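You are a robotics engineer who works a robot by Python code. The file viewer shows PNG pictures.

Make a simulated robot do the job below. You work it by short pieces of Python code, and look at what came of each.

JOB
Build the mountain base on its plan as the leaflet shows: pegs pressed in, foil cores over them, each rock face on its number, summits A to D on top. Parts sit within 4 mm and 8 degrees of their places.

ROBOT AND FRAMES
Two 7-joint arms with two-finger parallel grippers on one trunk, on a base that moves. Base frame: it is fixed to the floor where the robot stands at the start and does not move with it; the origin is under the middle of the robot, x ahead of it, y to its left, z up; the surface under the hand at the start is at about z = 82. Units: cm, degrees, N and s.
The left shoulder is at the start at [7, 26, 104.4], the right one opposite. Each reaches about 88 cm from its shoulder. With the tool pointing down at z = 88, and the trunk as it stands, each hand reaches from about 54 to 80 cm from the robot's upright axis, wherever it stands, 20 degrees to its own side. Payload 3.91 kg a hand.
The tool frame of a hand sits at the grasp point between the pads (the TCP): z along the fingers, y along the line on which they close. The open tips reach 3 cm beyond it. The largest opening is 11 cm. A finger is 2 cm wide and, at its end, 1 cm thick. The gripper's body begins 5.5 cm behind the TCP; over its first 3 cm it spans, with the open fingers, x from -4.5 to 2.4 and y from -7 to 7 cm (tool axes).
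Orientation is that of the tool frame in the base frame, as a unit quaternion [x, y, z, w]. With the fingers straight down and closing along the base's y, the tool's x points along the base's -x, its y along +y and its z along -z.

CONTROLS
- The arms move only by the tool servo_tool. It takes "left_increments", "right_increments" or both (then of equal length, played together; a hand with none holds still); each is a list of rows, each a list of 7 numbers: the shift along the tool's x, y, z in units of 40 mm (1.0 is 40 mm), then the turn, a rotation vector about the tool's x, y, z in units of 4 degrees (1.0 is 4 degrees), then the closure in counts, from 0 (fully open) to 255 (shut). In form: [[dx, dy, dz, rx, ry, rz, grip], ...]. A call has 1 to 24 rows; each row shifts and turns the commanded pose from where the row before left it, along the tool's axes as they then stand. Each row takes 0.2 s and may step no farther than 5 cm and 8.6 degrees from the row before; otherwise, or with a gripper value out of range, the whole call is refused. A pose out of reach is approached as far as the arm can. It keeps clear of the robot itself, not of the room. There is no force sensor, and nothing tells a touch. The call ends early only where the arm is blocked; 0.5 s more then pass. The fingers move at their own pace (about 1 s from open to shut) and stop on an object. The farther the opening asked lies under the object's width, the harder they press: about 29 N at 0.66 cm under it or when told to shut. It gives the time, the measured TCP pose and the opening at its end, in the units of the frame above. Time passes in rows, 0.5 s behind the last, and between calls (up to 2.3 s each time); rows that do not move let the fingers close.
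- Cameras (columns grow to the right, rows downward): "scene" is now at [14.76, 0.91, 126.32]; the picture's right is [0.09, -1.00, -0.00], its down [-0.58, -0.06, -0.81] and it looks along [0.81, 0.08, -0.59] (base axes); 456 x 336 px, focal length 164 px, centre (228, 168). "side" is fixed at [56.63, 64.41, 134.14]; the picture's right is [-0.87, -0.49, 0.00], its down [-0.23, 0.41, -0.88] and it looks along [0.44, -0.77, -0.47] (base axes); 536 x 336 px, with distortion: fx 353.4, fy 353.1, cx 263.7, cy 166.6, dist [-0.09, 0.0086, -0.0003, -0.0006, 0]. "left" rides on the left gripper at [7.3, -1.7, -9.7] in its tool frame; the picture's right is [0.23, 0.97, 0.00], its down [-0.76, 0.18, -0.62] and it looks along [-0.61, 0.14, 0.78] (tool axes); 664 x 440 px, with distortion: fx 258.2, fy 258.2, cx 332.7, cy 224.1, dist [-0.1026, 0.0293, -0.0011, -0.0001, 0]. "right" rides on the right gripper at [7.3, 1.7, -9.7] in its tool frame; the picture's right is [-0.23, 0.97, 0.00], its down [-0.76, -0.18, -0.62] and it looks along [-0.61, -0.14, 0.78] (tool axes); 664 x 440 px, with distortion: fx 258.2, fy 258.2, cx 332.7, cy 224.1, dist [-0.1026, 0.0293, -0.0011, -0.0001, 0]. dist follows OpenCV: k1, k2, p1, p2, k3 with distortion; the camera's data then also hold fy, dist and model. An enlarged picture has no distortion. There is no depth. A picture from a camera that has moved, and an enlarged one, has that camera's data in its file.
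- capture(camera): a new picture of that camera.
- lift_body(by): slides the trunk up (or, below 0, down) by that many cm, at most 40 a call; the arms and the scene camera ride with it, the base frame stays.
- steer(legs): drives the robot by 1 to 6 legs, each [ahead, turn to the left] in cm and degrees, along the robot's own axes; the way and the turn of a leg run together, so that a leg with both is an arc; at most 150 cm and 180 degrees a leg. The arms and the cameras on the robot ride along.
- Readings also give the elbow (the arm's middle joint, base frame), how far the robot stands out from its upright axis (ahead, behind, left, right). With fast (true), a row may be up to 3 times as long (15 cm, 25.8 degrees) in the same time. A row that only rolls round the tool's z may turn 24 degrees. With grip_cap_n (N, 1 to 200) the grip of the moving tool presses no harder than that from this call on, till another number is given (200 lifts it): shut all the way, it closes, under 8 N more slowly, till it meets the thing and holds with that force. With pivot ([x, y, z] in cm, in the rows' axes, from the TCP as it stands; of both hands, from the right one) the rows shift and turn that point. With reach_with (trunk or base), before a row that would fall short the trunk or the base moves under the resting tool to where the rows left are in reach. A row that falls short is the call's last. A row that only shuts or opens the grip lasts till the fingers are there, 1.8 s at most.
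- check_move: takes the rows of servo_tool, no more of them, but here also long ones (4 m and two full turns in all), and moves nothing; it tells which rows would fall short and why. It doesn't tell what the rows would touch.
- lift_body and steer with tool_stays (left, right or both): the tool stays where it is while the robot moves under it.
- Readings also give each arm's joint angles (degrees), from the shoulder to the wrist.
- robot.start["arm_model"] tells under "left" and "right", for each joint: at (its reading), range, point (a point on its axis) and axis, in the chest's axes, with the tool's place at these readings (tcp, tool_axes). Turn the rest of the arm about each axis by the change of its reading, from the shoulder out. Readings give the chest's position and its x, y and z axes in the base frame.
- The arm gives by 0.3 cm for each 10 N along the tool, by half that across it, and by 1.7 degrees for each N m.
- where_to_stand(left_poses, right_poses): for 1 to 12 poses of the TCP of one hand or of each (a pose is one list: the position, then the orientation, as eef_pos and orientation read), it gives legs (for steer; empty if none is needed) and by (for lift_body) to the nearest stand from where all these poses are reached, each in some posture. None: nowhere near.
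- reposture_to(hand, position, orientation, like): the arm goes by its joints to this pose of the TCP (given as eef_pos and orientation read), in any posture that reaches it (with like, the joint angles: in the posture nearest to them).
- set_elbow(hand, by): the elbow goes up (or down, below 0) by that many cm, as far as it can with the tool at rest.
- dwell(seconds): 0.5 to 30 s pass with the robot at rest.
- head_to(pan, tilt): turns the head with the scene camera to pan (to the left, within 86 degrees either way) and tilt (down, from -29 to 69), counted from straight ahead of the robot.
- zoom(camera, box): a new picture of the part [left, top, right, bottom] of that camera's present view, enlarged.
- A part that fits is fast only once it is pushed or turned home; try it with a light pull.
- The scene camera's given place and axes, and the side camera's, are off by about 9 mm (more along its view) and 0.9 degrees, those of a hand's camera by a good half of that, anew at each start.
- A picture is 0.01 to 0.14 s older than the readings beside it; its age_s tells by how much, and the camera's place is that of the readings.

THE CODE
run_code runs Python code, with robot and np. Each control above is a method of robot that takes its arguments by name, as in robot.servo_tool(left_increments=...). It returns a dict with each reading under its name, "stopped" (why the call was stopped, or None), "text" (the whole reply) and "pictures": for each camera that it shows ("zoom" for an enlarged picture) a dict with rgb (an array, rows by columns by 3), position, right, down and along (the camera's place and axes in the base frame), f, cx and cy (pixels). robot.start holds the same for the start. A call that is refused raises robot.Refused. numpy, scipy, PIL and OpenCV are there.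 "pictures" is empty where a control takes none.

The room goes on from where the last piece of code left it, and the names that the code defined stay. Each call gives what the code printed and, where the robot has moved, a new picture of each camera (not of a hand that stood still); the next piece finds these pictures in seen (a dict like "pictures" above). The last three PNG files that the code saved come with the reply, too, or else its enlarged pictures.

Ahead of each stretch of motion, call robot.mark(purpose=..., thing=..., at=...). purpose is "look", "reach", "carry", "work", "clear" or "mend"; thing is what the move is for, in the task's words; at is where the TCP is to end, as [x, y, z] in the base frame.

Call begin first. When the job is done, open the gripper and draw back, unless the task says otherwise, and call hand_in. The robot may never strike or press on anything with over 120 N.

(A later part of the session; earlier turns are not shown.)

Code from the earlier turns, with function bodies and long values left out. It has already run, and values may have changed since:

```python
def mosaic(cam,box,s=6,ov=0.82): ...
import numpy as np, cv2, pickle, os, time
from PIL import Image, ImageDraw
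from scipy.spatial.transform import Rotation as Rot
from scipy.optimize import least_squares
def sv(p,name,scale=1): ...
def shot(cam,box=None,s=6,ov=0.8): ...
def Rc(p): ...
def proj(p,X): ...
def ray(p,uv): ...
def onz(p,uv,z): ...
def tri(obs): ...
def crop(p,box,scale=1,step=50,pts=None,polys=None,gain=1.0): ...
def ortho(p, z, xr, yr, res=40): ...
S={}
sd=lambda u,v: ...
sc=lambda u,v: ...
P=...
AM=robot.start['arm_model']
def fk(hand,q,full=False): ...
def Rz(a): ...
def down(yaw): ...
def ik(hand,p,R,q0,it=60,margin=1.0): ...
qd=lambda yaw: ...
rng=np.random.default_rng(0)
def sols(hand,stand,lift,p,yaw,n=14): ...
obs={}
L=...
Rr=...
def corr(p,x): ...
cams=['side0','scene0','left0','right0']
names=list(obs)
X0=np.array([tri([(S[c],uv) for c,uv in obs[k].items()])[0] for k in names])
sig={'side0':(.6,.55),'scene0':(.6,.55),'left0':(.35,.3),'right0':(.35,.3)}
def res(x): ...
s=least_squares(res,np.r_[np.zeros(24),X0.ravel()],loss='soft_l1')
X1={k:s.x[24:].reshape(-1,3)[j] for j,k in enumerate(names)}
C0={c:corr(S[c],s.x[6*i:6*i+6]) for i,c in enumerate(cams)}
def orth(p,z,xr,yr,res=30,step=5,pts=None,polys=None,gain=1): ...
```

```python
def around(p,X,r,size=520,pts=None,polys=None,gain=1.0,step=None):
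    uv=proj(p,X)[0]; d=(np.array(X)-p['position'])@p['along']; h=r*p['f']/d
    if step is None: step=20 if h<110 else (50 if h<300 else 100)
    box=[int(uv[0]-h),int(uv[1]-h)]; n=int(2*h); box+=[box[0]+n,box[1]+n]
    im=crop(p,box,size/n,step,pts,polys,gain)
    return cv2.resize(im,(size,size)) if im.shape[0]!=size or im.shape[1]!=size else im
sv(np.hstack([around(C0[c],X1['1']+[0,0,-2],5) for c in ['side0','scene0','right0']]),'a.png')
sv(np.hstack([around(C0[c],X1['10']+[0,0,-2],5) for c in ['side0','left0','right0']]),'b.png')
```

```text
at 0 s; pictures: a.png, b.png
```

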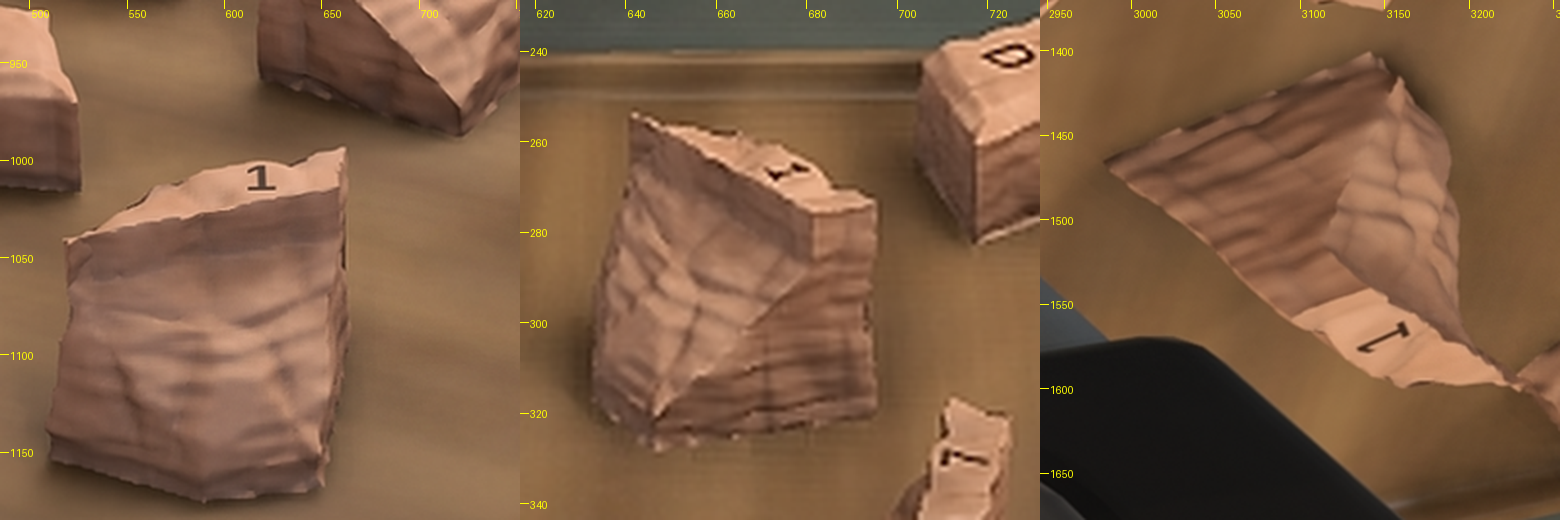

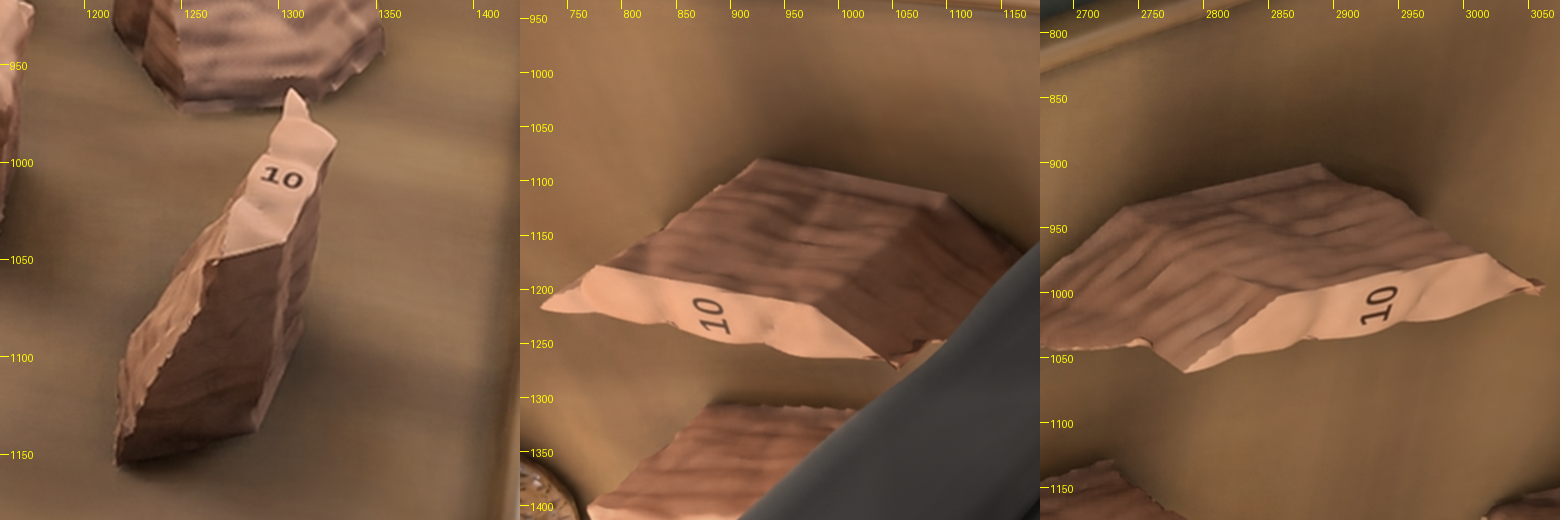

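```python
def best(stand,lift,p,yaw,n=10):
    so=sols('left',stand,lift,p,yaw,n)
    rg=np.array(AM['left']['range'])
    so=[s for s in so if s[1][3][2]>p[2]+19]
    if not so: return None
    m=[np.min(np.minimum(s[0]-rg[:,0],rg[:,1]-s[0])[:6]) for s in so]
    i=int(np.argmax(m)); return m[i],so[i][0],so[i][1][3]
T={'p6':([101.8,-44,90.8],-90),'p5':([99.6,-46.5,90.5],-173),'p10':([97,-29,90.5],-173),'c1':([62.9,17.2,87],-90),'A':([64.9,9.3,87.3],-90),'9':([72.2,16.5,89.6],-28),'6':([72.4,-13.9,89.5],-121),'6up':([72.4,-13.9,98],-121),'10':([68.1,-2.3,89],-270),'10up':([68.1,-2.3,97],-270),'peg4':([78.4,-16.7,89.5],-90),'peg4up':([78.4,-16.7,96],-90),'C':([100.5,-1.1,88.3],-175),'D':([99.2,6.9,87],-50),'1':([89.8,10.5,89],-135)}
import warnings; warnings.filterwarnings('ignore')
for stand,lift in [((22.5,-19.8,-82.6),22),((22.5,-25,-65),22)]:
    print(stand,lift, np.array(stand[:2])+(Rz(stand[2])@[7,26,0])[:2])
    for k,(p,y) in T.items():
        b=best(stand,lift,p,y,16)
        print('  ',k, None if b is None else (round(b[0]),b[1].round(0),b[2].round(0)))
```

```text
(22.5, -19.8, -82.6) 22 [ 49.185 -23.393]
   p6 (18, array([  96.,   81., -123.,   62.,  -66.,   13.,   66.]), array([ 87., -27., 126.]))
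   p5 (10, array([ 86.,  35., 109.,  63.,  74.,   4.,  80.]), array([ 77., -49., 123.]))
   p10 (39, array([  7., 108., -67.,  95., -30.,  14.,  -0.]), array([ 86., -19., 136.]))
   c1 (3, array([115., 119.,  78.,  97.,  81., -13.,  48.]), array([ 78.,  -0., 118.]))
   A (5, array([-61.,  71., -99., 114.,  77., -15.,  42.]), array([ 82.,  -5., 120.]))
   9 (4, array([113., 110.,  78.,  92.,  80.,  -8., 124.]), array([ 82.,  -4., 121.]))
   6 (5, array([  17.,  112., -120.,  139.,   12.,  -27.,   35.]), array([ 84., -14., 137.]))
   6up None
   10 (11, array([ -18.,   87., -136.,  133.,   72.,  -20., -139.]), array([ 86., -15., 123.]))
   10up (2, array([  41.,  143., -145.,  140.,   -0.,  -13., -138.]), array([ 71.,   0., 147.]))
   peg4 (14, array([  84.,  132., -118.,  130.,  -62.,  -17.,   75.]), array([ 76.,   4., 127.]))
   peg4up (8, array([ -0., 125., -98., 136.,   7., -10.,  77.]), array([ 82., -19., 146.]))
   C (25, array([ -41.,   93., -102.,   65.,   56.,   17.,   20.]), array([ 87., -17., 126.]))
   D (14, array([ 100.,  129., -120.,   45.,  -70.,   11.,   42.]), array([ 77.,   2., 121.]))
   1 (17, array([101.,  98., 102.,  73.,  67.,   5.,  46.]), array([ 85., -11., 124.]))
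(22.5, -25, -65) 22 [ 49.022 -20.356]
   p6 (23, array([ 94.,  25., 124.,  59.,  60.,  20., 157.]), array([ 80., -43., 127.]))
   p5 (19, array([ 91.,  19., 119.,  61.,  65.,  15.,  79.]), array([ 77., -46., 126.]))
   p10 (24, array([101.,  29., 123.,  90.,  52.,   9.,  42.]), array([ 81., -40., 131.]))
   c1 (19, array([101., 100., 106., 107.,  65.,  -9.,  41.]), array([ 79.,   3., 124.]))
   A (3, array([-63.,  90., -86., 121.,  63., -15.,  38.]), array([ 82.,  -2., 125.]))
   9 (18, array([ -38.,   91., -118.,  101.,   66.,   -3.,  118.]), array([ 82.,  -2., 126.]))
   6 (4, array([161.,  68., 114., 140.,  -3., -29.,  44.]), array([ 84., -10., 137.]))
   6up None
   10 (8, array([   2.,  108., -117.,  136.,   26.,  -24., -135.]), array([ 82.,  -3., 135.]))
   10up None
   peg4 (13, array([ 50., 107., -95., 131., -49., -18.,  82.]), array([ 80.,   1., 131.]))
   peg4up (7, array([157.,  51., 119., 137.,  -0., -11.,  83.]), array([ 81., -16., 146.]))
   C (44, array([ 33., 103., -95.,  74., -31.,  25., -36.]), array([ 82.,  -1., 131.]))
   D (41, array([-25., 100., -85.,  66.,  24.,  31., 119.]), array([ 84.,  -6., 129.]))
   1 (42, array([ -20.,  104., -105.,   85.,   36.,   17.,   28.]), array([ 84.,  -6., 132.]))
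at 0 s; pictures: none, as the robot has not moved
```

```python
LOG=[]
def keep(r):
    global ST
    ST={k:v for k,v in r.items() if k not in('pictures','text')}; LOG.append(ST); return r
keep(robot.start)
robot.mark(purpose='reach',thing='pegs',at=[54.5,20.5,127])
r=keep(robot.lift_body(by=23)); print(r['text'])
```

```text
t: 3.3
left_eef_pos: [54.56, 20.51, 127.1]
left_orientation: [0.0, 1.0, 0.0, 0.0]
left_gripper_width: 10.99
left_joint angles: [133.9, 18.2, -117.9, 84.4, -83.7, 42.1, 148.1]
left_elbow: [34.15, 35.38, 151.7]
right_eef_pos: [53.66, -33.77, 135.43]
right_orientation: [-0.001, 1.0, -0.001, 0.001]
right_gripper_width: 11.0
right_joint angles: [148.5, 18.0, -146.9, 73.4, -84.1, 59.4, 119.4]
right_elbow: [28.4, -36.0, 157.25]
trunk travel left (down, up): [-78.4, 15.6]
robot x, y, heading: [-0.05, 0.29, -0.0]
stands out: [60.0, 28.4, 43.2, 44.0]
chest position: [0.05, 0.09, 127.13]
chest axes: [[1.0, 0.0, -0.0006], [0.0, 1.0, -0.0001], [0.0006, 0.0001, 1.0]]
head pan, tilt: [5.4, 36.0]
at 3 s; pictures: scene, right, left, side
```

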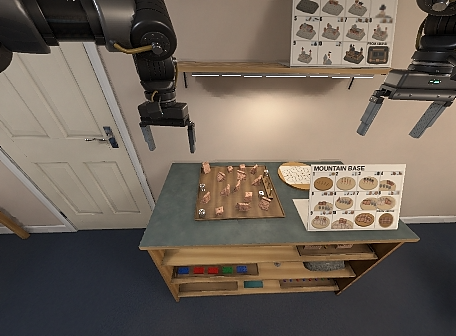

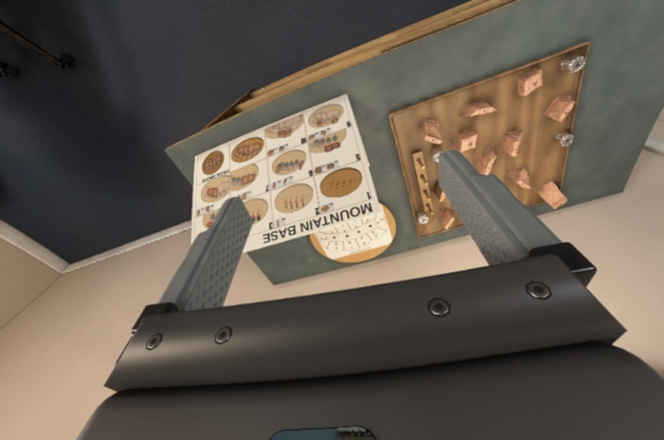

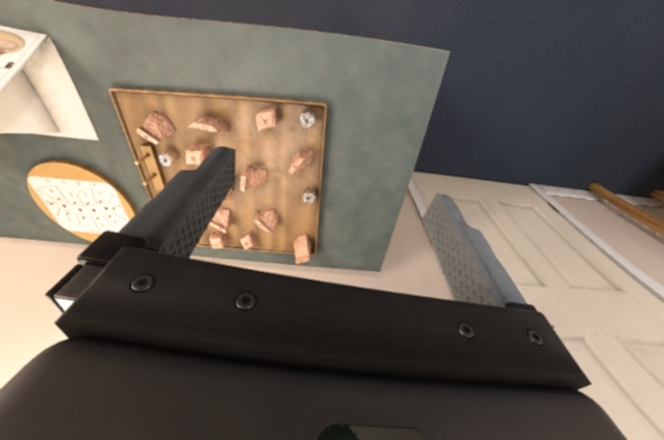

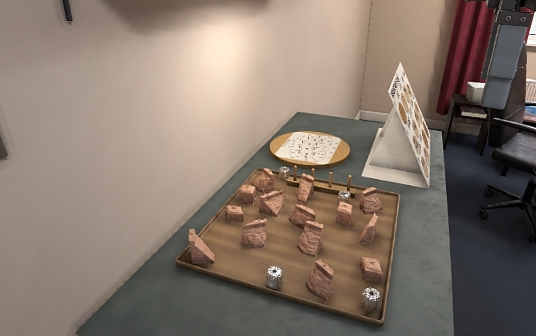

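```python
def shoot(name,cam,box=None,s=6):
    p=shot(cam,box,s); p['state']=dict(ST); S[name]=p
    pickle.dump(p,open('S_%s.pkl'%name,'wb')); return p
for k in S: S[k]['state']=dict(LOG[0])
shoot('scene1','scene',[130,0,430,260]); shoot('left1','left',[0,0,470,290]); shoot('right1','right',[150,20,664,300])
shoot('scene1w','scene',[0,0,456,336],2)
sv(crop(S['scene1'],[0,0,1800,1560],0.85,100),'a.png'); sv(crop(S['left1'],[0,0,3000,1850],0.5,100),'b.png'); sv(crop(S['right1'],[0,0,3300,1800],0.5,100),'c.png')
for k in ['left0','left1','right0','right1']:
    h=k[:-1]; st=S[k]['state']; R=Rot.from_quat(st[h+'_orientation']).as_matrix()
    print(k,R.T@(S[k]['position']-st[h+'_eef_pos']),Rot.from_matrix(R.T@Rc(S[k])).as_rotvec(degrees=True),S[k]['position'])
print(S['scene1']['position'],S['scene1']['along'])
```

```text
left0 [ 7.44 -1.69 -9.74] [-32.526 -25.72   73.774] [ 47.12  18.81 113.81]
left1 [ 7.21 -1.6  -9.63] [-32.414 -25.625  73.744] [ 47.35  18.91 136.73]
right0 [ 7.178  1.675 -9.692] [-27.28  -34.389  98.982] [ 46.33 -31.96 122.38]
right1 [ 7.357  1.855 -9.858] [-27.349 -34.511  98.939] [ 46.28 -31.91 145.27]
[ 14.83   0.92 149.08] [ 0.805  0.076 -0.588]
at 3 s; pictures: a.png, b.png, c.png
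```

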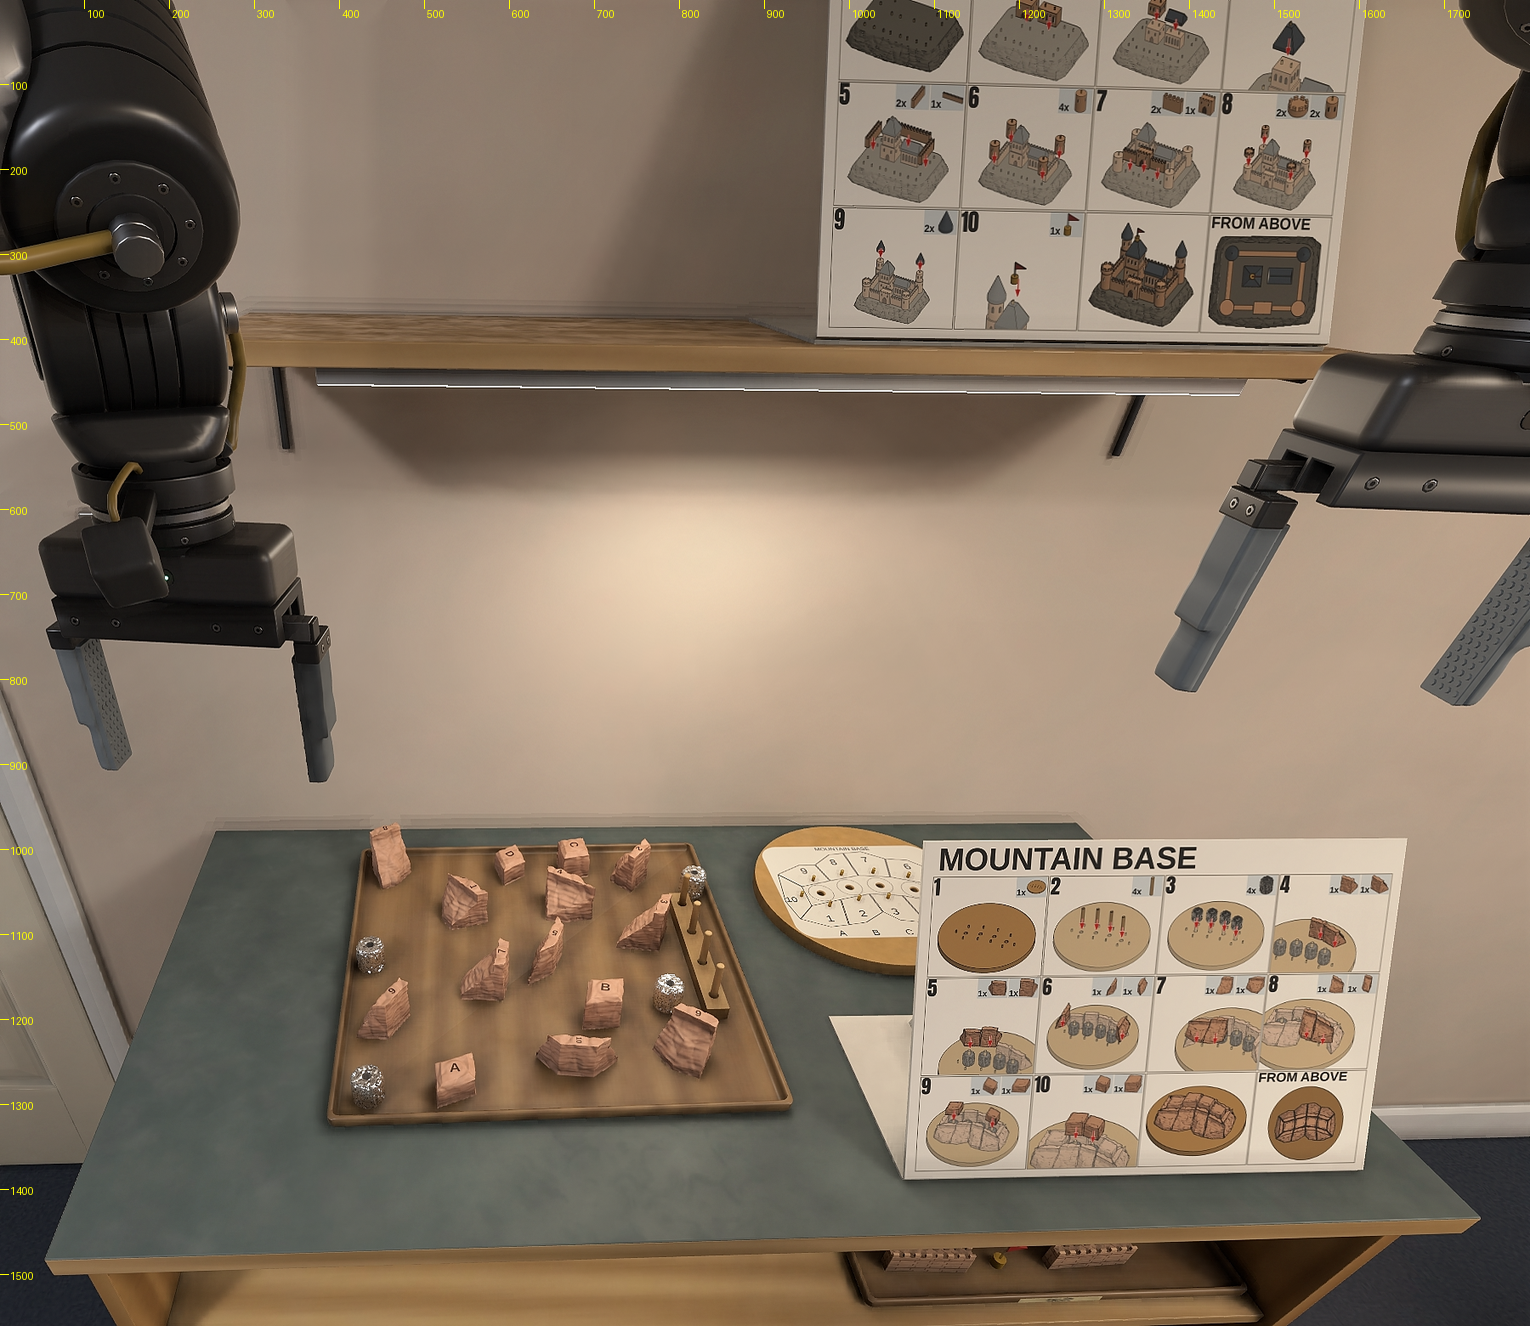

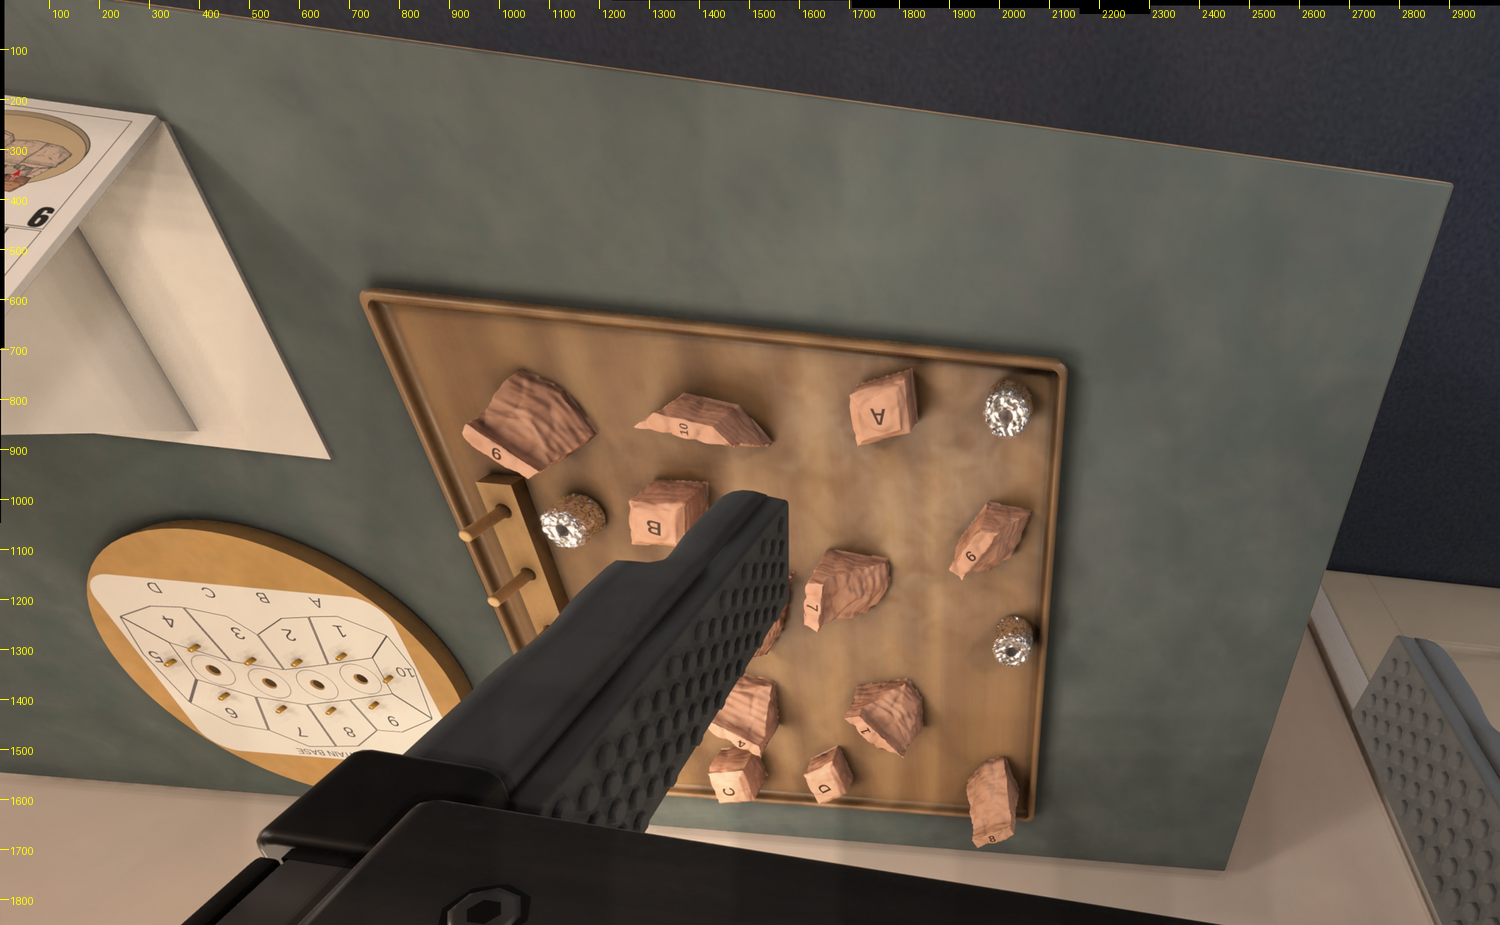

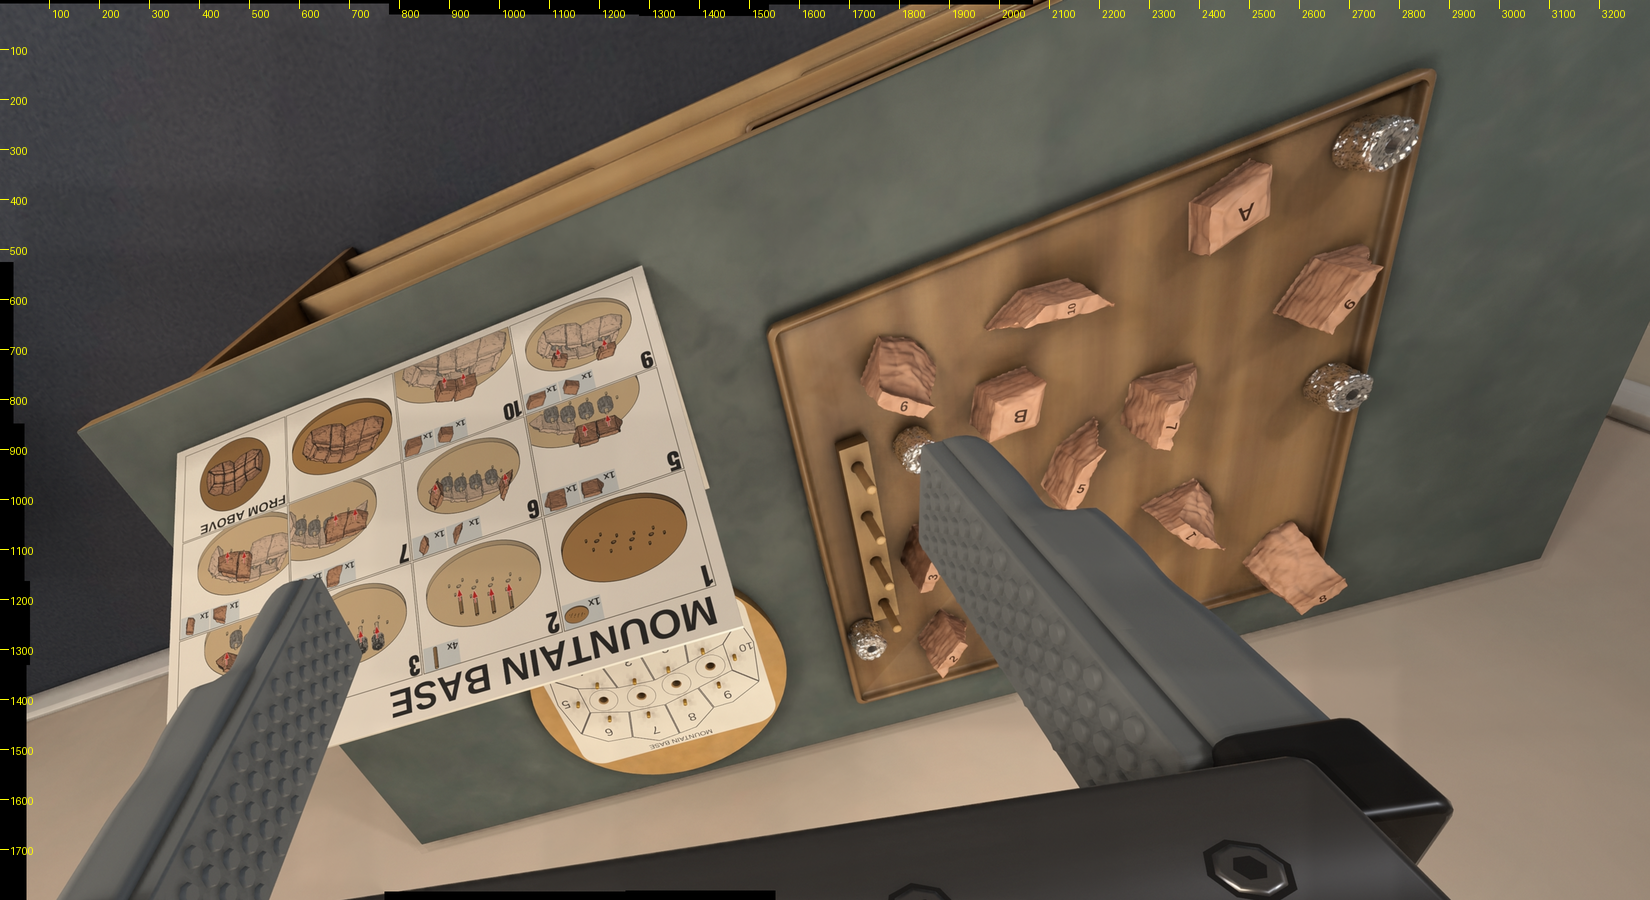

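```python
x0=s.x[:24].reshape(4,6)
C1={'scene1':corr(S['scene1'],x0[1]),'left1':corr(S['left1'],x0[2]),'right1':corr(S['right1'],x0[3])}
X,e=tri([(C1['scene1'],(216/.85,831/.85)),(C1['left1'],(1225*2,870*2)),(C1['right1'],(1541*2,558*2))]); print('tBL',X,e); tBL=X
X,e=tri([(C1['scene1'],(1076/.85,823/.85)),(C0['side0'],sd(718,307)),(C1['right1'],(422*2,843*2))]); print('tBR',X,e); tBR=X
nw=np.array([np.cos(np.radians(7.4)),np.sin(np.radians(7.4)),0]); print('wall d',tBL@nw,tBR@nw,'front',X1['tFL']@nw,X1['tFR']@nw)
def onplane(p,uv,n,d):
    r=ray(p,uv); t=(d-p['position']@n)/(r@n); return p['position']+r*t[:,None]
W=onplane(C1['scene1'],np.array([(245,313),(800,318),(287,448),(1115,455)])/.85,nw,tBL@nw+0.5); print(W)
F=onz(C1['scene1'],np.array([(245,337),(800,343),(1340,349)])/.85,W[:2,2].mean()); print(F,F@nw)
print(onplane(C1['scene1'],np.array([(245,365),(1320,379)])/.85,nw,(F@nw).mean()))
p0=dict(robot.start['pictures']['scene']); p0=corr(p0,x0[1])
sv(crop(robot.start['pictures']['scene'],[150,0,400,60],6,10),'a.png')
print(tri([(p0,(371,2)),(C1['scene1'],(1240/.85,395/.85))]))
```

```text
tBL [104.175  47.751  82.263] [0.048 0.109 0.112]
tBR [120.342 -73.03   81.59 ] [0.08  0.041 0.041]
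wall d 109.4572468250477 109.9339275402591 front 50.09129981846686 50.13902260497065
[[106.482  33.872 142.154]
 [113.374 -19.193 142.237]
 [106.779  31.581 130.401]
 [118.175 -56.165 130.102]]
[[ 86.767  27.163 142.196]
 [ 91.854 -15.12  142.196]
 [ 96.884 -57.859 142.196]] [89.543 89.142 88.625]
[[ 86.303  27.321 140.401]
 [ 97.372 -57.904 140.059]]
(array([ 82.693, -37.724, 138.875]), array([4.861, 4.861]))
at 3 s; pictures: a.png
```

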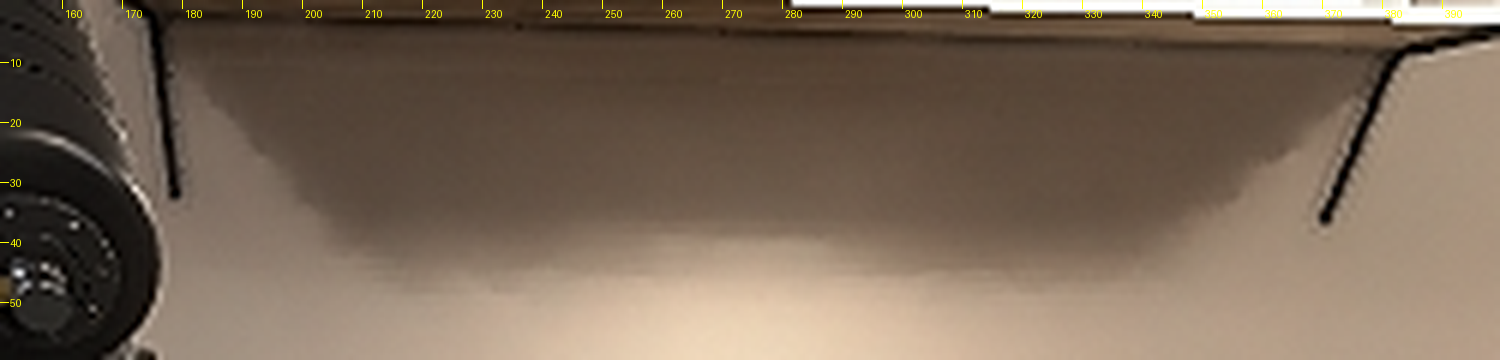

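```python
robot.mark(purpose='look',thing='floor on the way to the plan',at=[54.5,20.5,127])
r=keep(robot.head_to(pan=-25,tilt=62)); print(r['text'])
p=shoot('scene2','scene',None,3)
sv(orth(corr(p,x0[1]),28,(-20,70),(-90,50),10,10,gain=2),'a.png'); sv(p,'b.png')
```

```text
t: 4.7
left_eef_pos: [54.53, 20.46, 127.06]
left_orientation: [0.0, 1.0, 0.0, 0.0]
left_gripper_width: 10.99
left_joint angles: [133.9, 18.2, -117.9, 84.4, -83.8, 42.1, 148.1]
left_elbow: [34.15, 35.38, 151.7]
right_eef_pos: [53.56, -33.73, 135.53]
right_orientation: [-0.001, 1.0, -0.001, 0.002]
right_gripper_width: 11.0
right_joint angles: [148.6, 17.9, -146.9, 73.4, -84.1, 59.5, 119.3]
right_elbow: [28.34, -36.16, 156.89]
trunk travel left (down, up): [-78.4, 15.6]
robot x, y, heading: [-0.05, 0.29, -0.0]
stands out: [59.9, 28.4, 43.2, 44.0]
chest position: [0.01, 0.08, 127.13]
chest axes: [[1.0, 0.0, -0.0002], [0.0, 1.0, 0.0], [0.0002, 0.0, 1.0]]
head pan, tilt: [-25.1, 61.9]
at 5 s; pictures: scene, side, a.png, b.png
```

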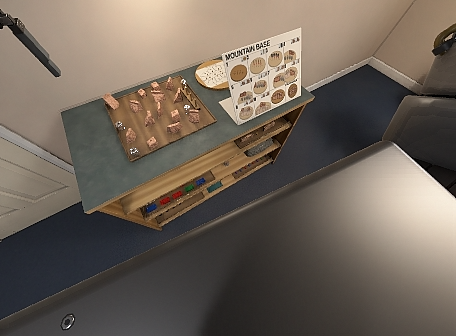

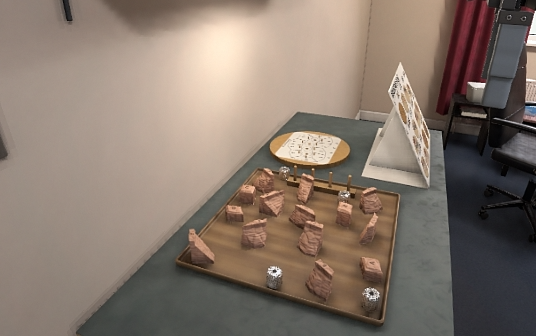

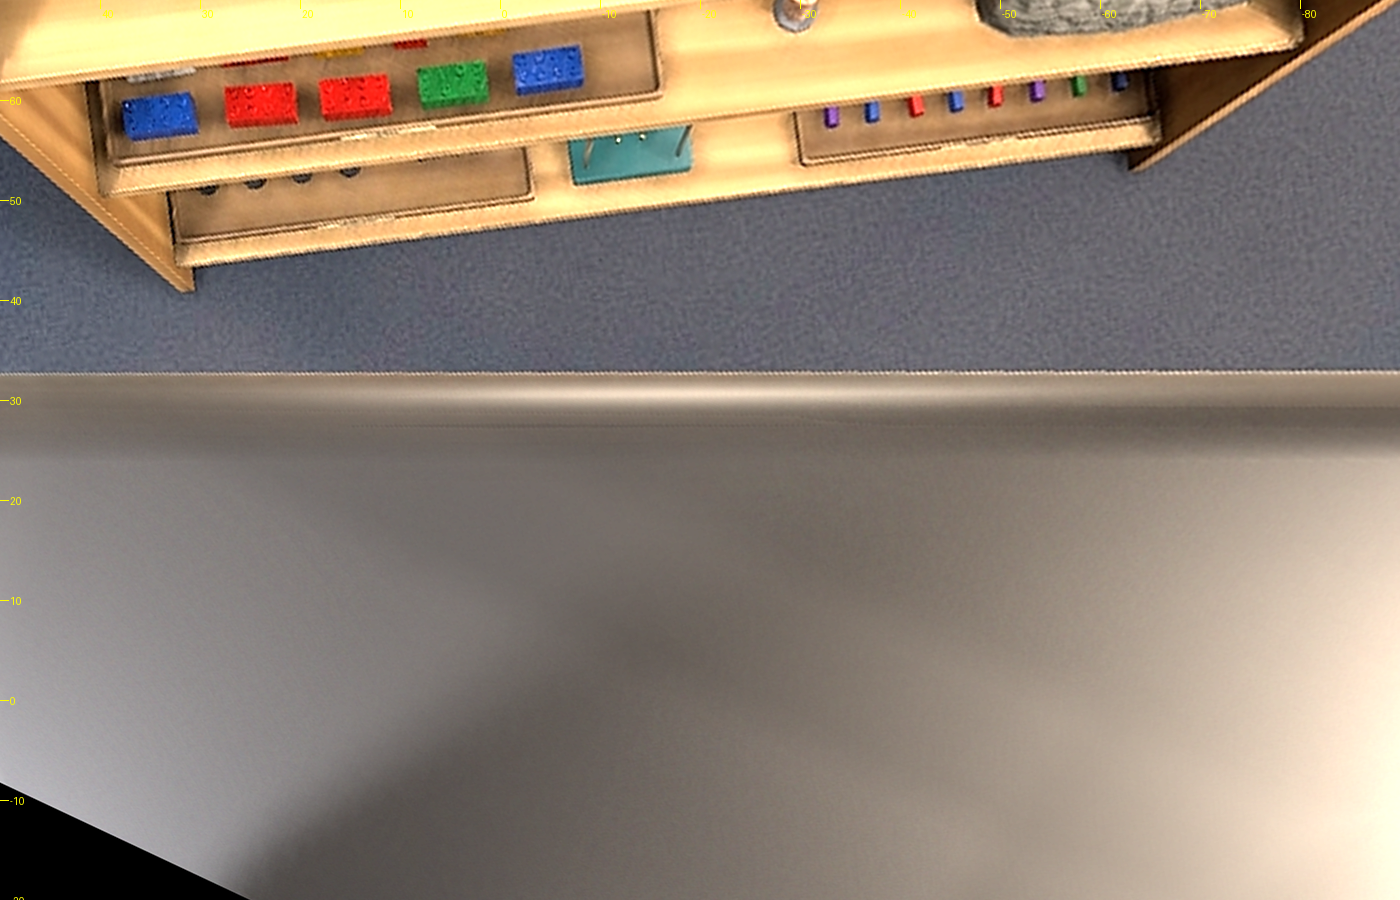

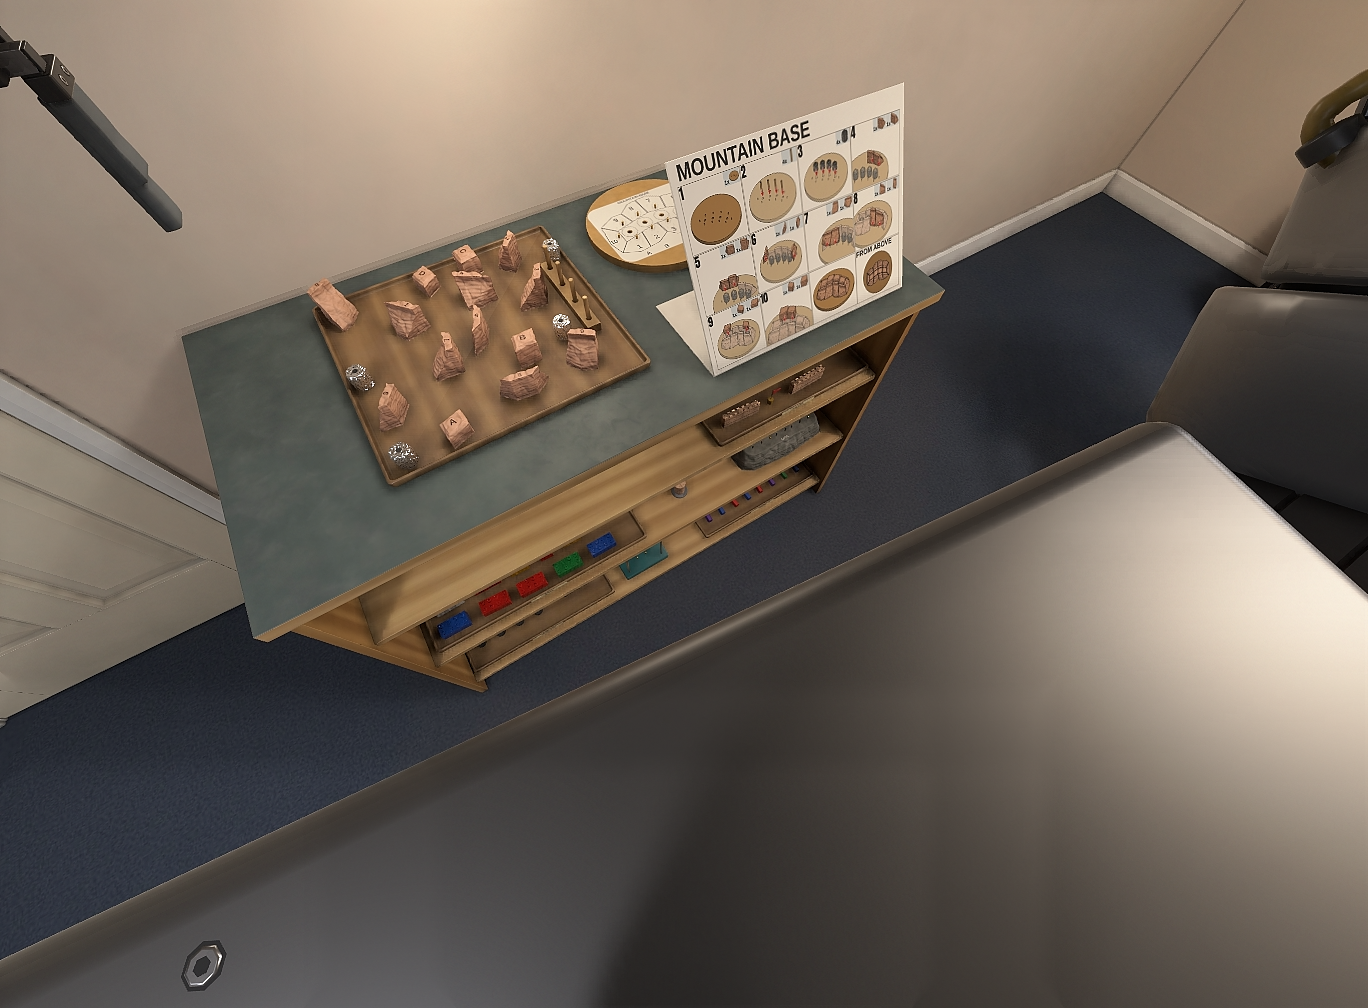

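```python
robot.mark(purpose='reach',thing='pegs',at=[54.5,20.5,127])
r=keep(robot.steer(legs=[[0,-51.5]],tool_stays='left')); print(r['text'])
r=keep(robot.head_to(pan=48,tilt=40)); print(r['text'])
```

```text
t: 9.3
left_eef_pos: [54.49, 20.51, 127.09]
left_orientation: [-0.001, 1.0, 0.001, -0.003]
left_gripper_width: 10.99
left_joint angles: [160.5, 48.2, -140.8, 113.5, -84.1, 40.8, 162.9]
left_elbow: [39.24, 39.6, 151.94]
right_eef_pos: [33.75, -53.56, 135.58]
right_orientation: [0.221, 0.975, 0.002, 0.001]
right_gripper_width: 11.0
right_joint angles: [148.3, 18.4, -146.2, 73.7, -84.3, 58.9, 119.6]
right_elbow: [10.05, -44.83, 157.23]
trunk travel left (down, up): [-78.5, 15.5]
robot x, y, heading: [0.2, -0.32, -25.1]
stands out: [58.7, 28.4, 61.2, 44.3]
chest position: [0.09, -0.11, 127.51]
chest axes: [[0.9023, -0.4311, -0.0002], [0.4311, 0.9023, 0.0003], [0.0001, -0.0003, 1.0]]
head pan, tilt: [-25.1, 62.0]
cut short: leg 1
t: 11.2
left_eef_pos: [54.6, 20.65, 127.07]
left_orientation: [-0.001, 1.0, 0.0, -0.003]
left_gripper_width: 10.99
left_joint angles: [160.5, 48.2, -140.7, 113.5, -84.1, 40.8, 162.9]
left_elbow: [39.24, 39.6, 151.94]
right_eef_pos: [33.77, -53.52, 135.6]
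right_orientation: [0.221, 0.975, 0.002, 0.001]
right_gripper_width: 11.0
right_joint angles: [148.3, 18.4, -146.2, 73.7, -84.3, 58.9, 119.6]
right_elbow: [10.05, -44.83, 157.23]
trunk travel left (down, up): [-78.5, 15.5]
robot x, y, heading: [0.2, -0.32, -25.1]
stands out: [58.7, 28.4, 61.3, 44.3]
chest position: [0.1, -0.07, 127.51]
chest axes: [[0.9024, -0.4309, -0.0002], [0.4309, 0.9024, 0.0], [0.0002, 0.0, 1.0]]
head pan, tilt: [48.0, 39.9]
at 11 s; pictures: scene, right, side
```

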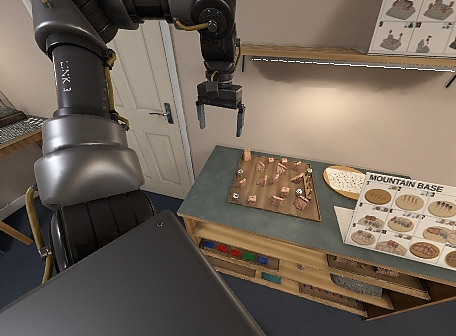

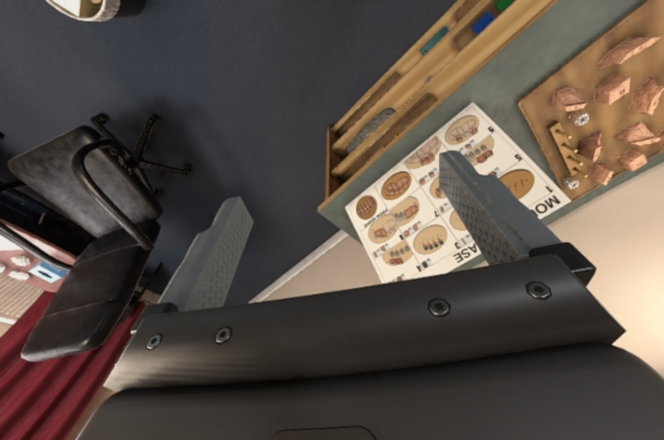

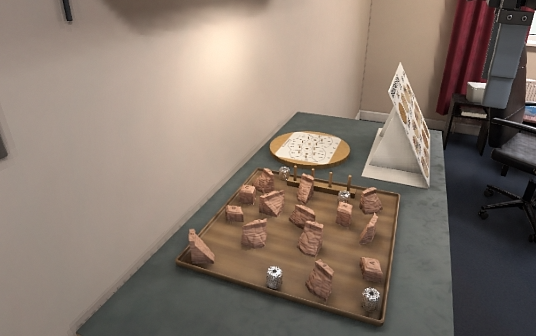

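```python
def ik5(p,R,q0,q5):
    rg=np.array(AM['left']['range']); q=np.array(q0,float); q[4]=q5; idx=[0,1,2,3,5,6]
    for k in range(60):
        tcp,T,pts,axs=fk('left',q,True)
        e=np.r_[p-tcp,20*Rot.from_matrix(R@T.T).as_rotvec()]
        if np.linalg.norm(e)<0.02:
            q=(q+180)%360-180
            return q
        J=np.vstack([np.cross(axs,tcp-pts).T,20*axs.T])[:,idx]
        dq=np.degrees(J.T@np.linalg.solve(J@J.T+0.3*np.eye(6),e)); dq*=min(1,20/np.abs(dq).max()); q[idx]+=dq
    return None
def family(stand,cz,p,yaw,q5s=(-80,-60,-30,0,30,60,80)):
    Rb=Rz(stand[2]); c=np.array([stand[0],stand[1],cz]); pl=Rb.T@(np.array(p,float)-c); Rl=Rb.T@down(yaw)
    rg=np.array(AM['left']['range']); out=[]
    for q5 in q5s:
        got=[]
        for i in range(10):
            q0=rng.uniform(rg[:,0],rg[:,1]); q0[5]=0
            q=ik5(pl,Rl,q0,q5)
            if q is None or abs(q[5])>80 or (q[:6]<rg[:6,0]).any() or (q[:6]>rg[:6,1]).any(): continue
            if any(np.abs(q-g).max()<2 for g in got): continue
            got.append(q); out.append((q,fk('left',q,True)[2]@Rb.T+c))
    return out
ST0=(21.2,-26.6,-51.5)
for k,p,y in [('plan',[100,-40,91],-83),('peg4',[78.4,-16.7,90],-83),('c1',[63,17,87],-83),('8',[98.6,22.5,90.5],-47),('6up',[72,-14,96],-121)]:
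    print(k)
    for q,pts in family(ST0,125.5,p,y): print('   ',q.round(0),pts[3].round(0))
print(robot.check_move(left_increments=[[0,0,3,0,0,10,0]]))
```

```text
plan
    [ 83.  42. -94.  41. -80.   3.  58.] [ 83. -25. 122.]
    [  95.   41. -132.   54.  -60.   25.   77.] [ 83. -25. 126.]
    [ 94.  14. 127.  54.  60.  25. 166.] [ 77. -37. 126.]
    [  85.   12.  100.   41.   80.    3. -176.] [ 77. -37. 122.]
peg4
    [-17.  85.   1. 127. -80. -14.  93.] [ 77.   6. 121.]
    [-28.  98.  -3. 127. -60. -12.  94.] [ 78.   3. 129.]
    [-39. 118. -16. 127. -30. -11.  96.] [ 80.  -5. 137.]
    [-51. 137. -29. 128.   0. -10.  98.] [ 81. -17. 140.]
    [114.  26. 137. 127.  30. -11. 101.] [ 80. -28. 137.]
    [ 97.  14. 120. 127.  60. -12. 103.] [ 77. -37. 129.]
    [ 85.   8. 107. 127.  80. -14. 104.] [ 75. -39. 121.]
c1
    [  66.  137. -132.  116.  -30.   -6.   27.] [ 52.  21. 134.]
    [  45.  122. -139.  117.    0.   -4.   34.] [ 63.  16. 137.]
    [  11.  107. -133.  116.   30.   -6.   42.] [ 72.  10. 134.]
    [103.  79. 108. 115.  60. -10.  48.] [ 78.   4. 126.]
    [ 58.  71. 135. 113.  80. -15.  52.] [ 79.   1. 118.]
8
    [144.  86. 126.  38.   0.  55.  97.] [ 77.   6. 125.]
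    [-36.  94. -54.  38.   0.  55.  97.] [ 77.   6. 125.]
6up
    [-20. 123. -33. 144. -30. -16.  61.] [ 77.  -3. 143.]
    [143.  42. 139. 144.   0. -17.  55.] [ 78. -14. 146.]
    [-37. 138. -41. 144.   0. -17.  55.] [ 78. -14. 146.]
    [125.  28. 127. 144.  30. -16.  49.] [ 79. -25. 143.]
{'stopped': None, 'text': 'every row is in reach', 'every row is in reach': '', 'pictures': {}}
at 11 s; pictures: scene, side
```

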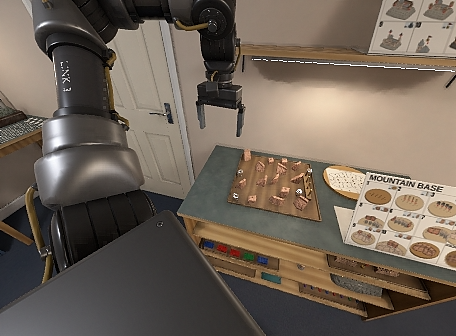

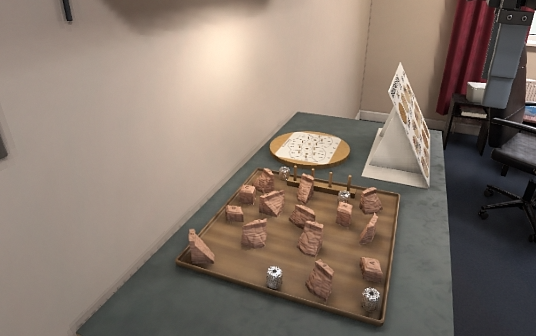

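```python
def F1(stand,cz,p,yaw):
    Rb=Rz(stand[2]); c=np.array([stand[0],stand[1],cz]); pl=Rb.T@(np.array(p,float)-c); Rl=Rb.T@down(yaw)
    rg=np.array(AM['left']['range']); out=[]
    for q5 in (-82,-70,-55,-40,-20,0,20):
        for q2 in (40,70,110,135):
            q=ik5(pl,Rl,[90,q2,-125,90,q5,0,60],q5)
            if q is None or abs(q[5])>80 or q[2]>-60 or (q[:6]<rg[:6,0]).any() or (q[:6]>rg[:6,1]).any(): continue
            out.append((q,fk('left',q,True)[2]@Rb.T+c)); break
    return out
ST0=(21.7,-31.2,-55.2)
TT=[('p6',[101.8,-44,90.8],-101),('p5',[99.6,-46.5,90.5],-173),('p10',[97,-29,90.5],-173),('peg4',[78.4,-16.7,90],-83),('c1',[63,17,87],-83),('c2',[80.4,20.7,87],-83),('9',[72.2,16.5,89.6],-28),('A',[64.9,9.3,87.3],-83),('D',[99.2,6.9,87],-50),('6',[72.4,-14,89.5],-121),('10up',[68.1,-2.3,96],-270)]
for k,p,y in TT:
    print(k)
    for q,pts in F1(ST0,126.5,p,y): print('   ',q.round(0),pts[3].round(0))
```

```text
p6
    [ 78.  48. -83.  39. -82.  -3.  34.] [ 84. -29. 121.]
    [  88.   48. -113.   48.  -70.   15.   47.] [ 84. -29. 124.]
    [  96.   46. -137.   56.  -55.   26.   60.] [ 84. -30. 127.]
p5
    [ 77.  48. -83.  46. -82.  -4. -31.] [ 84. -30. 121.]
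    [  87.   48. -111.   53.  -70.   12.  -20.] [ 84. -30. 124.]
    [  97.   45. -136.   60.  -55.   24.   -7.] [ 84. -31. 128.]
p10
    [ 57.  75. -64.  79. -82.  -7. -26.] [ 83. -11. 121.]
    [  88.   76. -108.   82.  -70.    2.  -21.] [ 83. -12. 125.]
peg4
    [ 115.  109. -130.  127.  -82.  -16.   82.] [ 72.   5. 120.]
    [  92.  104. -116.  127.  -70.  -15.   82.] [ 74.   5. 125.]
    [ 47. 102. -84. 127. -55. -14.  83.] [ 76.   2. 130.]
c1
    [  66.  139. -143.  105.  -20.    4.   22.] [ 54.  14. 135.]
c2
    [ 110.  133. -106.   59.  -82.  -11.  -11.] [ 59.  13. 117.]
    [  99.  131. -116.   65.  -70.    3.   -2.] [ 59.  13. 122.]
    [  87.  127. -125.   69.  -55.   14.    8.] [ 61.  13. 126.]
    [  77.  123. -132.   73.  -40.   21.   19.] [ 63.  12. 129.]
    [  64.  118. -138.   76.  -20.   25.   32.] [ 67.  10. 131.]
    [  51.  112. -143.   77.    0.   27.   45.] [ 70.   8. 132.]
    [  37.  105. -147.   76.   20.   25.   58.] [ 73.   5. 131.]
9
    [  92.  145. -111.   94.  -70.   -3.   66.] [ 50.  16. 124.]
    [  81.  141. -119.   96.  -55.    4.   72.] [ 53.  15. 129.]
    [  70.  136. -125.   98.  -40.    8.   78.] [ 56.  14. 133.]
    [  57.  129. -132.   99.  -20.   12.   86.] [ 61.  12. 137.]
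    [  42.  121. -137.  100.    0.   13.   95.] [ 67.   8. 138.]
    [  25.  113. -138.   99.   20.   12.  104.] [ 72.   4. 137.]
A
    [  75.  143. -130.  117.  -40.   -9.   27.] [ 51.  15. 132.]
    [  62.  133. -138.  117.  -20.   -7.   32.] [ 58.  13. 136.]
    [  48.  123. -143.  118.    0.   -6.   37.] [ 65.  10. 137.]
    [  30.  112. -143.  117.   20.   -7.   41.] [ 72.   5. 136.]
D
    [  47.   94. -105.   53.  -40.   33.   69.] [ 78.  -0. 126.]
    [-10.  96. -64.  57. -20.  37.  86.] [ 79.  -2. 128.]
6
    [ 109.  116. -128.  137.  -82.  -21.   46.] [ 68.   9. 120.]
    [  93.  112. -122.  137.  -70.  -22.   46.] [ 70.   8. 124.]
    [  66.  107. -107.  136.  -55.  -22.   45.] [ 73.   6. 129.]
    [ 31. 106. -85. 136. -40. -23.  44.] [ 75.   2. 133.]
    [ -9. 110. -61. 136. -20. -23.  43.] [ 79.  -4. 137.]
10up
    [  89.  140. -101.  140.  -82.   -8. -126.] [ 53.  15. 126.]
    [  79.  139. -103.  139.  -70.  -10. -127.] [ 55.  15. 131.]
    [  65.  136. -105.  139.  -55.  -11. -128.] [ 57.  13. 136.]
    [  52.  133. -106.  138.  -40.  -12. -129.] [ 60.  11. 141.]
    [  32.  130. -106.  138.  -20.  -12. -131.] [ 65.   6. 145.]
    [  12.  126. -104.  138.    0.  -13. -133.] [ 71.   0. 146.]
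    [ -11.  123. -100.  138.   20.  -12. -135.] [ 76.  -6. 145.]
at 11 s; pictures: none, as the robot has not moved
```

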